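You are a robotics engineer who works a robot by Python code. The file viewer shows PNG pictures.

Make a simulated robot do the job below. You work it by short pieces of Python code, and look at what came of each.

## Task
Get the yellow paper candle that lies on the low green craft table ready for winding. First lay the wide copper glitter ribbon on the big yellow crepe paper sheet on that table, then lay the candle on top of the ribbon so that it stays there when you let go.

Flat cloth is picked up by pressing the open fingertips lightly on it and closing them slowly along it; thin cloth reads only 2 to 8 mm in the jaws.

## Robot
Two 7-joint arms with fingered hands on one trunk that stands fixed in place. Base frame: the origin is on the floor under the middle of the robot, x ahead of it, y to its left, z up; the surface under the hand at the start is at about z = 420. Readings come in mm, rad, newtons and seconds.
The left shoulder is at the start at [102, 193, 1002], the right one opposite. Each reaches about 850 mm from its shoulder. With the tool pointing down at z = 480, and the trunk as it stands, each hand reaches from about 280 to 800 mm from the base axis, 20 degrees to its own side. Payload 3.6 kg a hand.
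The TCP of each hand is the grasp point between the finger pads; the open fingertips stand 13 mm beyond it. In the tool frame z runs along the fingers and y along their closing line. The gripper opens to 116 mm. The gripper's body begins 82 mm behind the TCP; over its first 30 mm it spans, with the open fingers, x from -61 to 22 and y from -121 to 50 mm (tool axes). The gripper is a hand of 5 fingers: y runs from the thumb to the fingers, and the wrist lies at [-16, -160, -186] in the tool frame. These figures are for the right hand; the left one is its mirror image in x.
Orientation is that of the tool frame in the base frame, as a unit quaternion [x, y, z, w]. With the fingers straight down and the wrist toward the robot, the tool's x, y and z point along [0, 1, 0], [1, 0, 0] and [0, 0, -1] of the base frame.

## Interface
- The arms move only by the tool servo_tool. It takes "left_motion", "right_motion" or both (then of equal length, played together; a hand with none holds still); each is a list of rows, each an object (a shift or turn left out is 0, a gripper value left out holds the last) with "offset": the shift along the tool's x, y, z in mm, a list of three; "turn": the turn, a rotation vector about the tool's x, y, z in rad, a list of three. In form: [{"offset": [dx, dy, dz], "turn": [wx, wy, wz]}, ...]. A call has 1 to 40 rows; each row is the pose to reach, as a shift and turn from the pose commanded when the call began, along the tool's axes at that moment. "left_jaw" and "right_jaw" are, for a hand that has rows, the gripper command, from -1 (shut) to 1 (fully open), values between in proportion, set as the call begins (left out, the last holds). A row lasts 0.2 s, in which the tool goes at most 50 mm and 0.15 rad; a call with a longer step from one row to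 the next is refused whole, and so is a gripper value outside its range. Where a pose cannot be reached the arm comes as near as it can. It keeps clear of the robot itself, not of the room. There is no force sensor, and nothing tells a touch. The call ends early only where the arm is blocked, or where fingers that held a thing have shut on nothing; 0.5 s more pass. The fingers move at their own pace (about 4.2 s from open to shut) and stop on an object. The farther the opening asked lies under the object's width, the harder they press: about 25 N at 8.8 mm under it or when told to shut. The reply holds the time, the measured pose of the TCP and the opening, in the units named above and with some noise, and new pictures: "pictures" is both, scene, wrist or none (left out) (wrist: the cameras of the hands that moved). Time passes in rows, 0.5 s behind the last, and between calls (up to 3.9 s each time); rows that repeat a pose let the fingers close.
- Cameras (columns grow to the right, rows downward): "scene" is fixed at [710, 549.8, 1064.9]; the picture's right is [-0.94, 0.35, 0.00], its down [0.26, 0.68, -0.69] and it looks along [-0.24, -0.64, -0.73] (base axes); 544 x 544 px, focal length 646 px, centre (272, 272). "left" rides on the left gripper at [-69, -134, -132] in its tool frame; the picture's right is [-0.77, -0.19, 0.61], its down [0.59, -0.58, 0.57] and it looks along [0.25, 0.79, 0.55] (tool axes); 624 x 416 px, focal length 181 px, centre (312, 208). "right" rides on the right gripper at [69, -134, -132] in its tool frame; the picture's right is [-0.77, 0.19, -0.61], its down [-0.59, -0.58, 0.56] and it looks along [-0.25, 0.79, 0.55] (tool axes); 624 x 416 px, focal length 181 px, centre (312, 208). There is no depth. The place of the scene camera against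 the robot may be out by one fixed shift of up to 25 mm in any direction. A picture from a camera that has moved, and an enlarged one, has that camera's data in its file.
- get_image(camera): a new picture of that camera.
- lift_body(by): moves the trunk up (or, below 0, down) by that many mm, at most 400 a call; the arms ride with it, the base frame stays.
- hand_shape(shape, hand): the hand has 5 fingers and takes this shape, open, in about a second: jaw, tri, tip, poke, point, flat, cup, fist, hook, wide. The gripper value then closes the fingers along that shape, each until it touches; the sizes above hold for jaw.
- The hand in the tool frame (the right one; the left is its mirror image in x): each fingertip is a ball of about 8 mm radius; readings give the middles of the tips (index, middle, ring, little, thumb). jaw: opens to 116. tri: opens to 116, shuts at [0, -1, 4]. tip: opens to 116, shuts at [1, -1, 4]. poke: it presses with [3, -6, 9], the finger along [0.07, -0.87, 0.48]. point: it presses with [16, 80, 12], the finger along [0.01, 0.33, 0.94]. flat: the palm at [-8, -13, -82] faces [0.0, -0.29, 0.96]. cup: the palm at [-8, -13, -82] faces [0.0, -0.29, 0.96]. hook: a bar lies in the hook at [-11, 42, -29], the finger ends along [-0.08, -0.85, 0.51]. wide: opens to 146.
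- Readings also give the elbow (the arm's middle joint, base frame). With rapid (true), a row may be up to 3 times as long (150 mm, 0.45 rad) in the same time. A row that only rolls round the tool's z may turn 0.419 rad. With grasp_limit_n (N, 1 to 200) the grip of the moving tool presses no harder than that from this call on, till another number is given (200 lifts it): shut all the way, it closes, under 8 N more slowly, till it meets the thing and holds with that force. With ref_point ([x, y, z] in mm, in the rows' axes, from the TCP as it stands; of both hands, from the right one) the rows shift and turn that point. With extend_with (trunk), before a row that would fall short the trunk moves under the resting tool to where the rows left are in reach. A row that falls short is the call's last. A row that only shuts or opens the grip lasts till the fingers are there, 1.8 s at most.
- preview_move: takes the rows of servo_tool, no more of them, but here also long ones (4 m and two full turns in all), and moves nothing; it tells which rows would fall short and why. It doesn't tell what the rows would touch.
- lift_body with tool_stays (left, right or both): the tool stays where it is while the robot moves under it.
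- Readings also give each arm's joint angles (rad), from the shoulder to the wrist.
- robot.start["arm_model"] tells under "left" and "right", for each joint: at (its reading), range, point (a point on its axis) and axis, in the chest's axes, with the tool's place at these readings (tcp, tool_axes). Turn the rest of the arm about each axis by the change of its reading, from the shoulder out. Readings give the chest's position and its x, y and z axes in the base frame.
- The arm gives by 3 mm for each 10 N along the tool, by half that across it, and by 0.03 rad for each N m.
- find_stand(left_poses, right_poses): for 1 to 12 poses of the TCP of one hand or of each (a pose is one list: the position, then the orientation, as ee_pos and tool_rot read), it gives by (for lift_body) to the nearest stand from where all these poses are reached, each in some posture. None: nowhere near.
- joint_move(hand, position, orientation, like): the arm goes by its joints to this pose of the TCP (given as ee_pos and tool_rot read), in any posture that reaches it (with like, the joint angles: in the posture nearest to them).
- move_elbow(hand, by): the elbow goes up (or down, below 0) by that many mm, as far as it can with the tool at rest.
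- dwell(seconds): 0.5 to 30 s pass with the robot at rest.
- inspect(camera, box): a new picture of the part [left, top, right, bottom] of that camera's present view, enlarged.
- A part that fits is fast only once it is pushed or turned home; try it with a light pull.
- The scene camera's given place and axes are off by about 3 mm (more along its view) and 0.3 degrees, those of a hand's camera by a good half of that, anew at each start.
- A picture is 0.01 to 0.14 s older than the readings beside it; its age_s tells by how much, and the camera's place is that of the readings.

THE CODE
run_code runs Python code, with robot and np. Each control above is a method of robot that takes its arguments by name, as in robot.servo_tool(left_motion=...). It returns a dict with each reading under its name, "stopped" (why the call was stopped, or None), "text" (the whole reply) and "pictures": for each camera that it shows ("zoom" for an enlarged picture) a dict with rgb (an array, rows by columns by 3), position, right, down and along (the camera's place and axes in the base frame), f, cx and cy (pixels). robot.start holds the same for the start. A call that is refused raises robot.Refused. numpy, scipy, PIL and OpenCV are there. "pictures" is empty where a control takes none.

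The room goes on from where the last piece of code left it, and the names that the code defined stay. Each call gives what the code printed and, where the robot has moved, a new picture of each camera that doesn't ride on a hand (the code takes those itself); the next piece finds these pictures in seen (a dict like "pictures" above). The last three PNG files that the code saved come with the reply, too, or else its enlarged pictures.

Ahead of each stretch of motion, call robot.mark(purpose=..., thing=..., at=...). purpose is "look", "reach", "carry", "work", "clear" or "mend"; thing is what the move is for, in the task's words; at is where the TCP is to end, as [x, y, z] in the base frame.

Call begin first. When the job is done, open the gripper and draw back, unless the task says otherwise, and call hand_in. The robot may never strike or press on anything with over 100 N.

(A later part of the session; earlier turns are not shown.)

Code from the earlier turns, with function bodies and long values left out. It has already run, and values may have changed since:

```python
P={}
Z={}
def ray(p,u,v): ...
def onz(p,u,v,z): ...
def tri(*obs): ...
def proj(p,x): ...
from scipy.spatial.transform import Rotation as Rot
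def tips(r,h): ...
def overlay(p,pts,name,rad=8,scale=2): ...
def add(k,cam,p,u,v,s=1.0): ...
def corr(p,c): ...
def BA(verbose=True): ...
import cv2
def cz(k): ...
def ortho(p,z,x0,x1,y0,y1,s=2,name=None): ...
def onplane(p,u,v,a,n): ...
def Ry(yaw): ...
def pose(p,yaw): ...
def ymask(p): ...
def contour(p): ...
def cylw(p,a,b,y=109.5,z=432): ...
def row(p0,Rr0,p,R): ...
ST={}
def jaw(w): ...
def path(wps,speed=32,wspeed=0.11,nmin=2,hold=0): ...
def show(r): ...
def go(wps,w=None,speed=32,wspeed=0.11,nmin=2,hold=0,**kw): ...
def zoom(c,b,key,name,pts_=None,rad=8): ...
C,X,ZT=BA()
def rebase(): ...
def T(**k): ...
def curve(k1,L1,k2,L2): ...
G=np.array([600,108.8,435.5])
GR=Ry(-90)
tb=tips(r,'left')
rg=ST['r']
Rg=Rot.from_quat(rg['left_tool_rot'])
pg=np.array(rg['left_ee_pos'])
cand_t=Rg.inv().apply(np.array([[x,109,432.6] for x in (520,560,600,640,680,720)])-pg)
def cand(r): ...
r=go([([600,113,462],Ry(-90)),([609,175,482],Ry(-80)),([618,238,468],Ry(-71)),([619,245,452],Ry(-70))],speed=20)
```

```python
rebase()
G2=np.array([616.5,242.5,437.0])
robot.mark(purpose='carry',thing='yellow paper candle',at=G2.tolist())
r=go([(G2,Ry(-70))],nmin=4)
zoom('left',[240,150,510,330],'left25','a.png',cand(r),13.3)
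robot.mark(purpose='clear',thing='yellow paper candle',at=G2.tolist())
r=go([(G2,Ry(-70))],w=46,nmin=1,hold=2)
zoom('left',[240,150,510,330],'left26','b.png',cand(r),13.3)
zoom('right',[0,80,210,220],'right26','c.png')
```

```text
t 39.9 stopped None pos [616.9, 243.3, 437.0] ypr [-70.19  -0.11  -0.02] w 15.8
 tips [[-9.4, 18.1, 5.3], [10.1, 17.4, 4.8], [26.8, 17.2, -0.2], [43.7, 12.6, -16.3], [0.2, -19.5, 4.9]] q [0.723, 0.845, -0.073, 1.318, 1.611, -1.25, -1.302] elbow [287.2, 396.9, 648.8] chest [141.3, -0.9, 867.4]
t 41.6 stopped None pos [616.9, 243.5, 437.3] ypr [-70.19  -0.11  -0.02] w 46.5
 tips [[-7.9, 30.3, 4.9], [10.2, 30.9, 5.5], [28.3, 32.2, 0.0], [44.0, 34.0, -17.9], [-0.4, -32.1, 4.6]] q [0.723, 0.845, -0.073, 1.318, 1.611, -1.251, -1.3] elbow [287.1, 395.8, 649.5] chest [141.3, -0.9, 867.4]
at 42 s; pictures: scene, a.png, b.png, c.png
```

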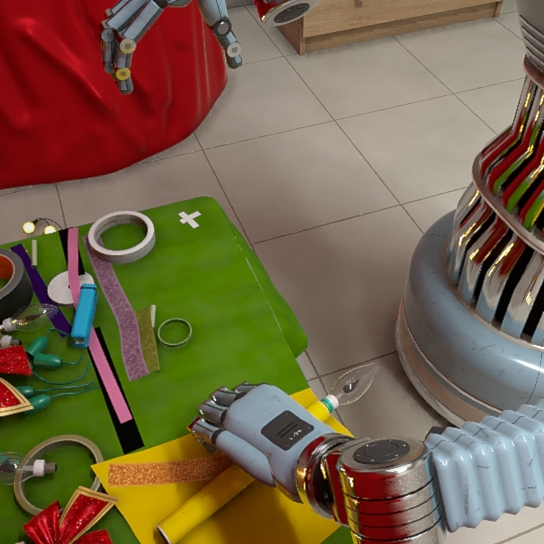

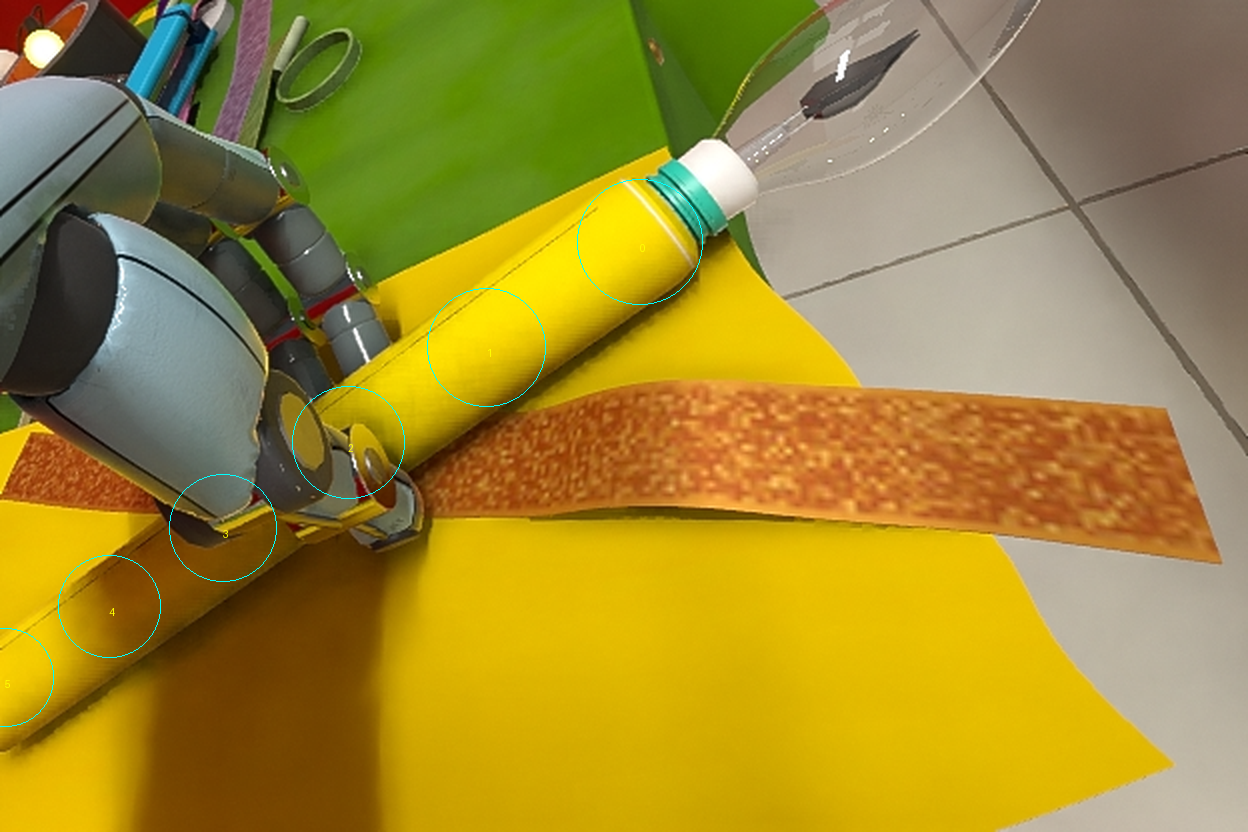

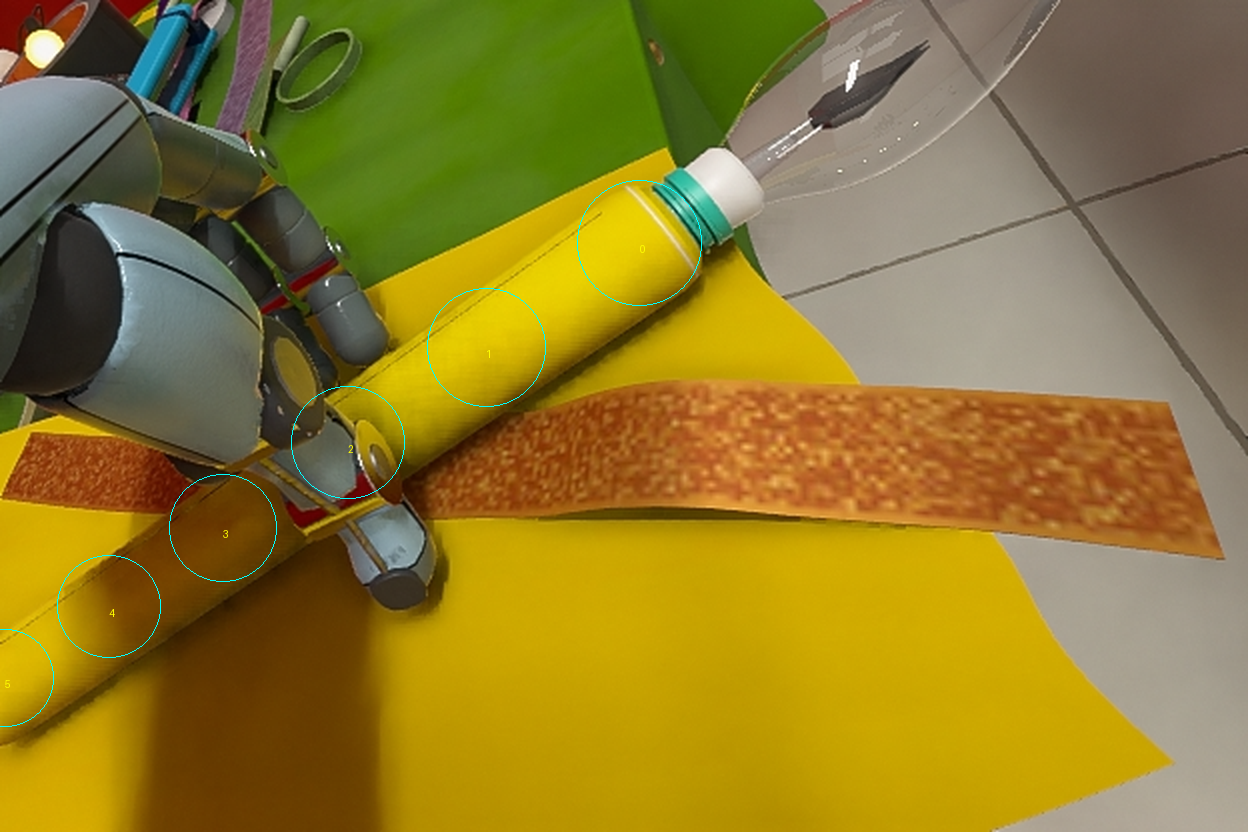

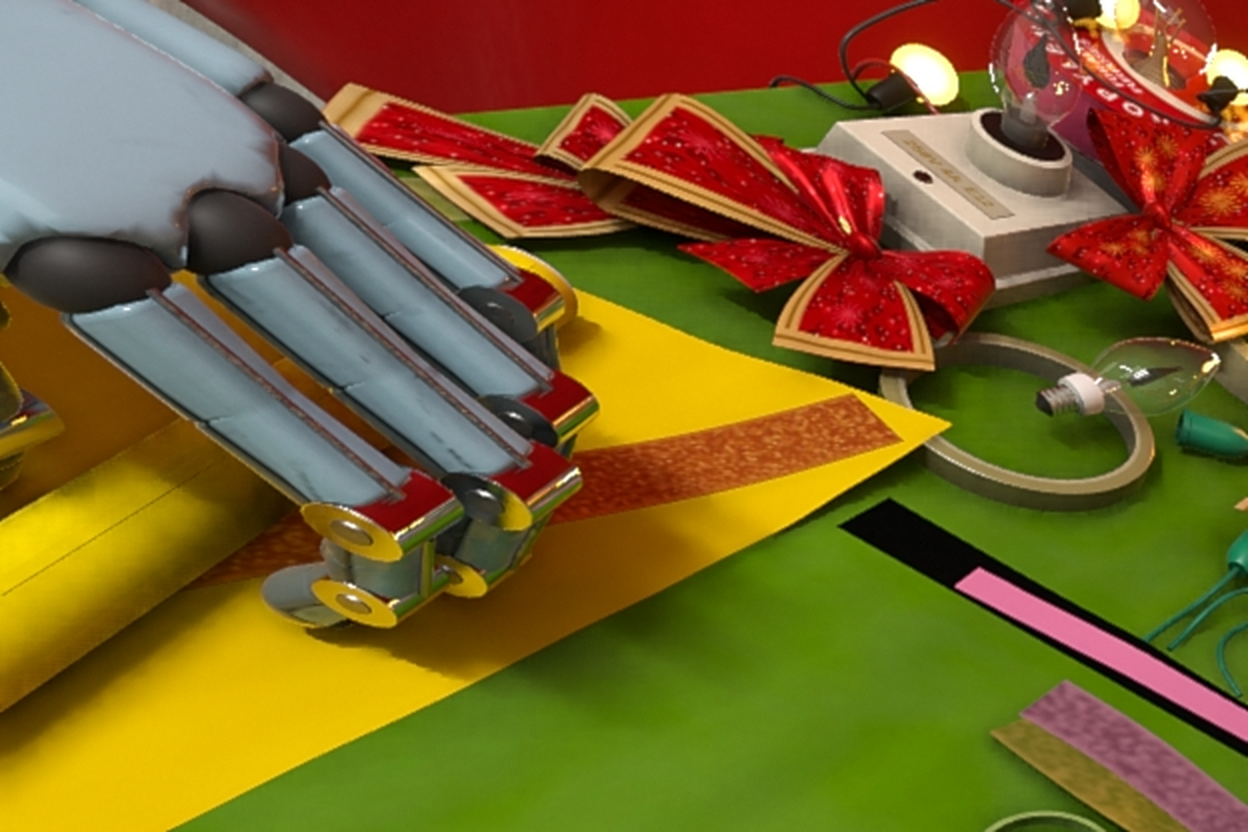

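```python
robot.mark(purpose='clear',thing='yellow paper candle',at=[540,215,630])
r=go([([616.5,242.5,490],Ry(-70)),([540,215,630],Ry(-40))],w=116,speed=28,pictures='wrist')
overlay(r['pictures']['left'],[],'a.png')
zoom('scene',[85,224,405,544],'scene27','b.png')
zoom('right',[0,80,210,220],'right27','c.png')
```

```text
t 44.1 stopped None pos [539.3, 215.0, 633.1] ypr [-39.58  -0.77  -0.24] w 113.7
 tips [[-8.6, 64.1, 4.2], [9.1, 65.6, 3.5], [27.5, 67.4, -0.2], [44.9, 66.2, -20.4], [0.5, -65.4, 3.7]] q [0.319, 1.114, 0.316, 2.3, 1.311, -1.114, -0.049] elbow [193.6, 469.1, 715.8] chest [140.4, -0.9, 866.2]
at 44 s; pictures: scene, a.png, b.png, c.png
```

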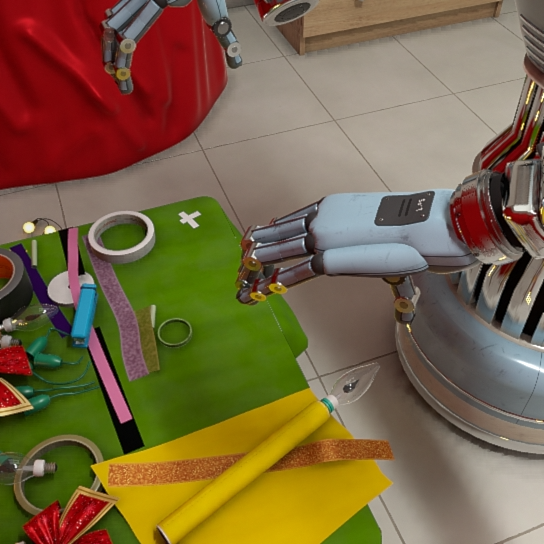

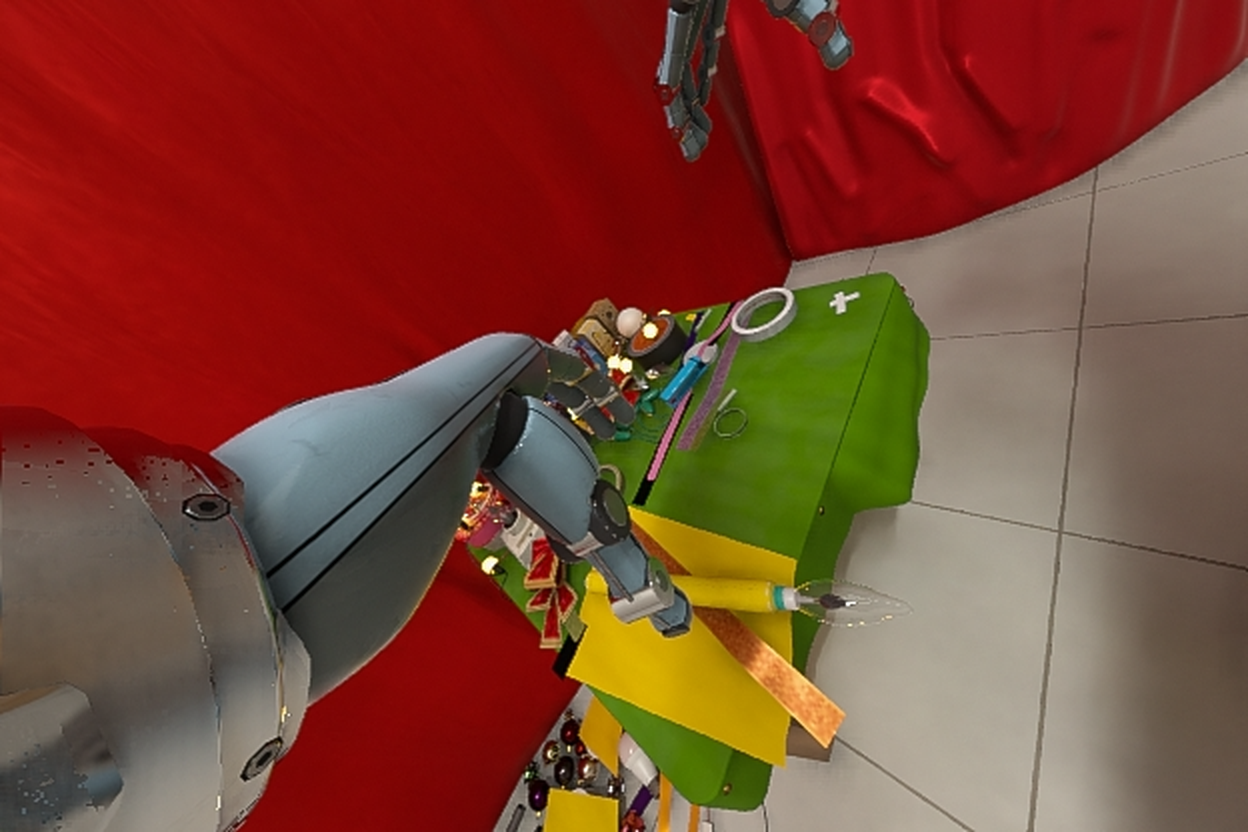

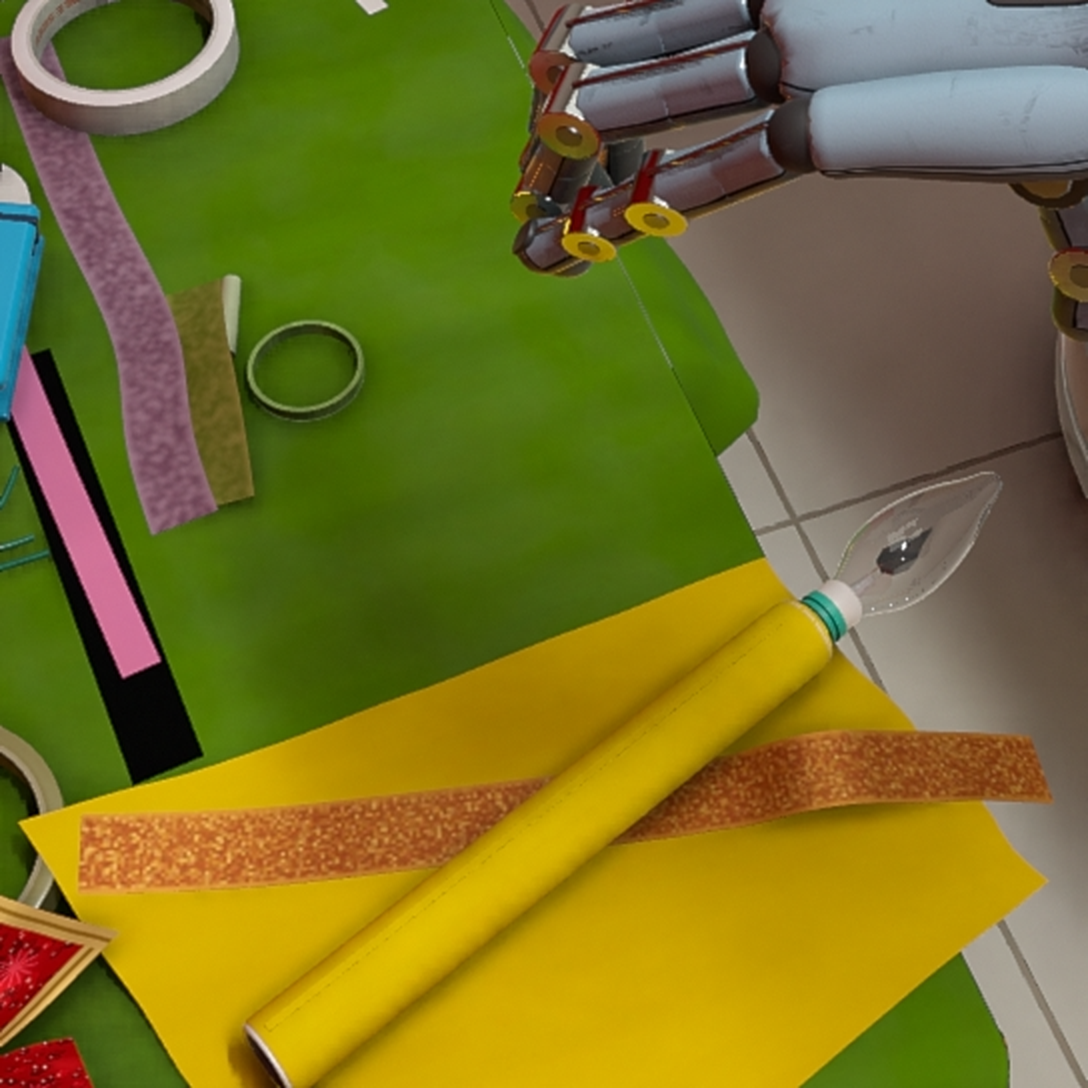

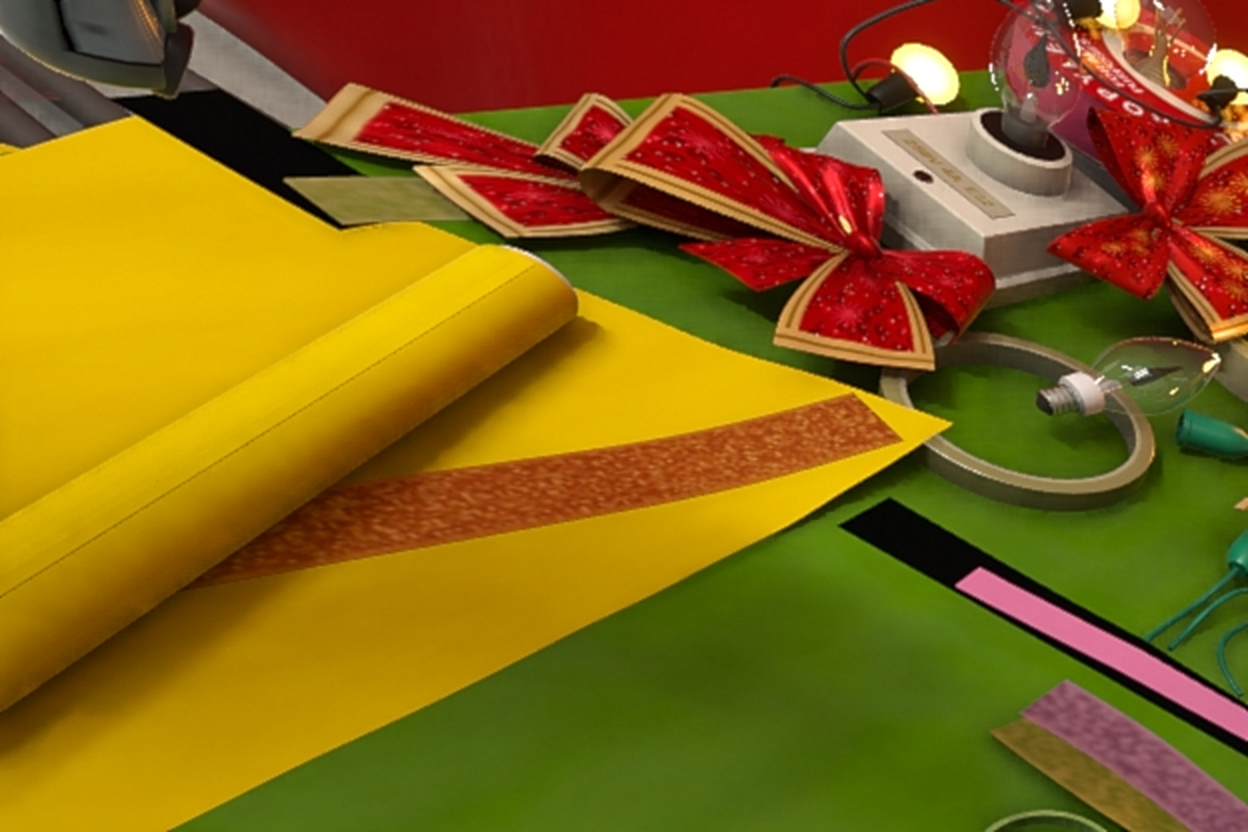

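```python
robot.dwell(seconds=2)
zoom('scene',[85,224,405,544],'scene28','b.png')
g=lambda k:cv2.cvtColor(Z[k]['rgb'],cv2.COLOR_RGB2GRAY).astype('f')
for nm,(y0,y1,x0,x1) in {'bulb':(230,330,390,510),'base':(490,544,105,175),'ribbon end':(355,415,470,540)}.items():
    print(nm,cv2.phaseCorrelate(g('scene27')[y0:y1,x0:x1].copy(),g('scene28')[y0:y1,x0:x1].copy()))
```

```text
bulb ((-0.003651715146844481, 0.022478571034902473), 0.9929819829463958)
base ((0.04038477643153726, -0.010965522218853607), 1.0064570013387704)
ribbon end ((-0.00802025273384288, -0.019970487855307084), 0.9723100263763357)
at 46 s; pictures: scene, b.png
```

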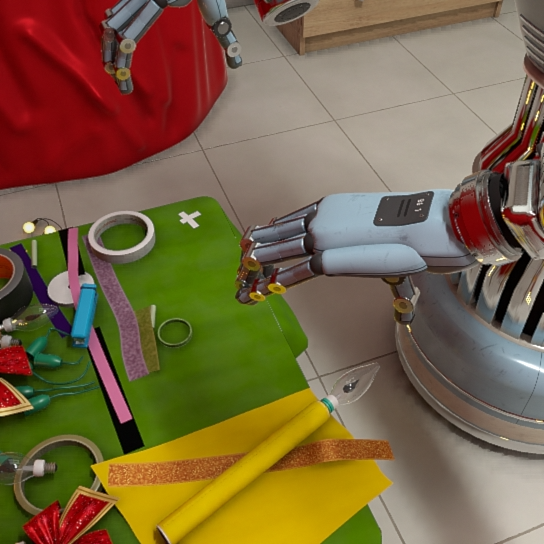

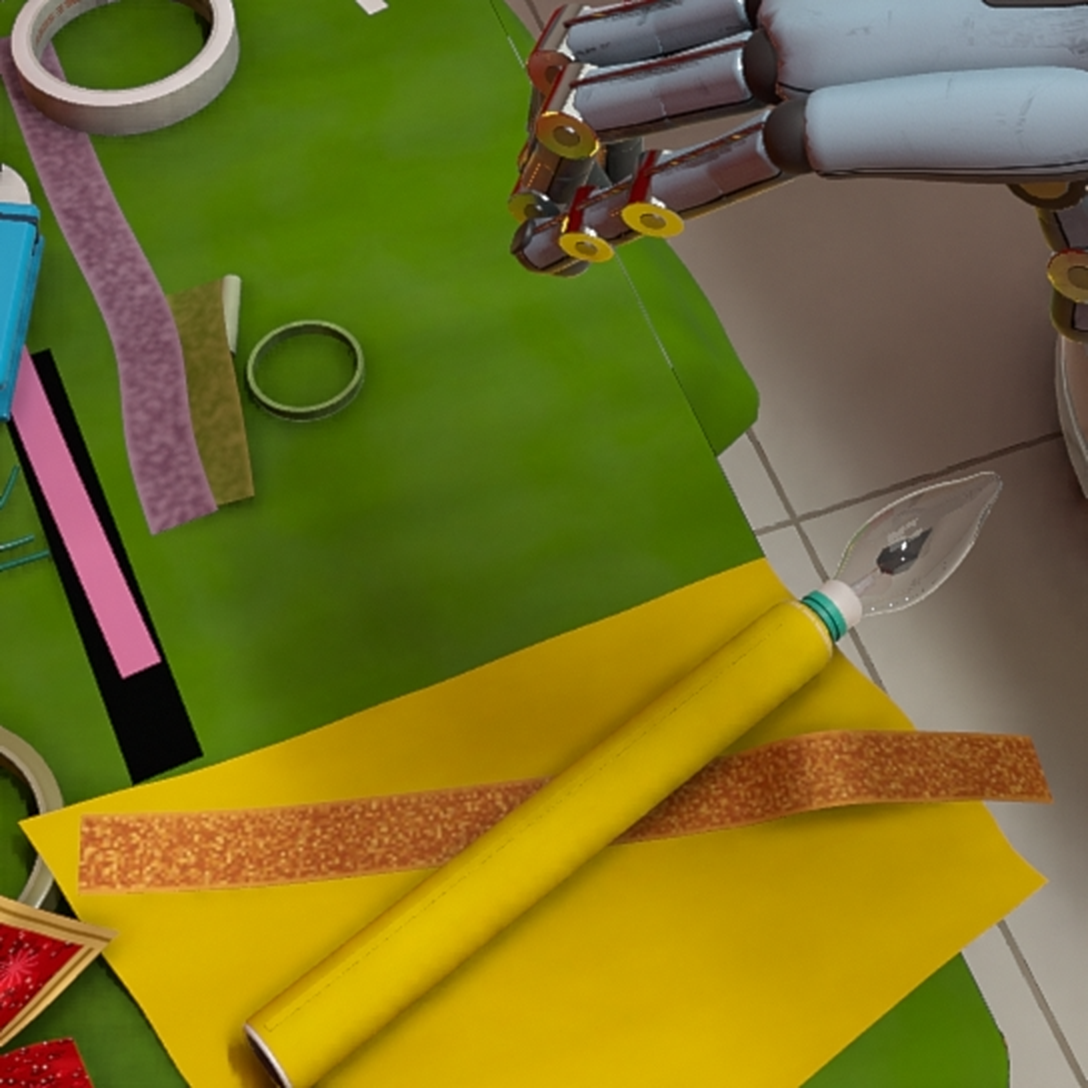

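Request:
hand_in()

```text
Handed in.
```

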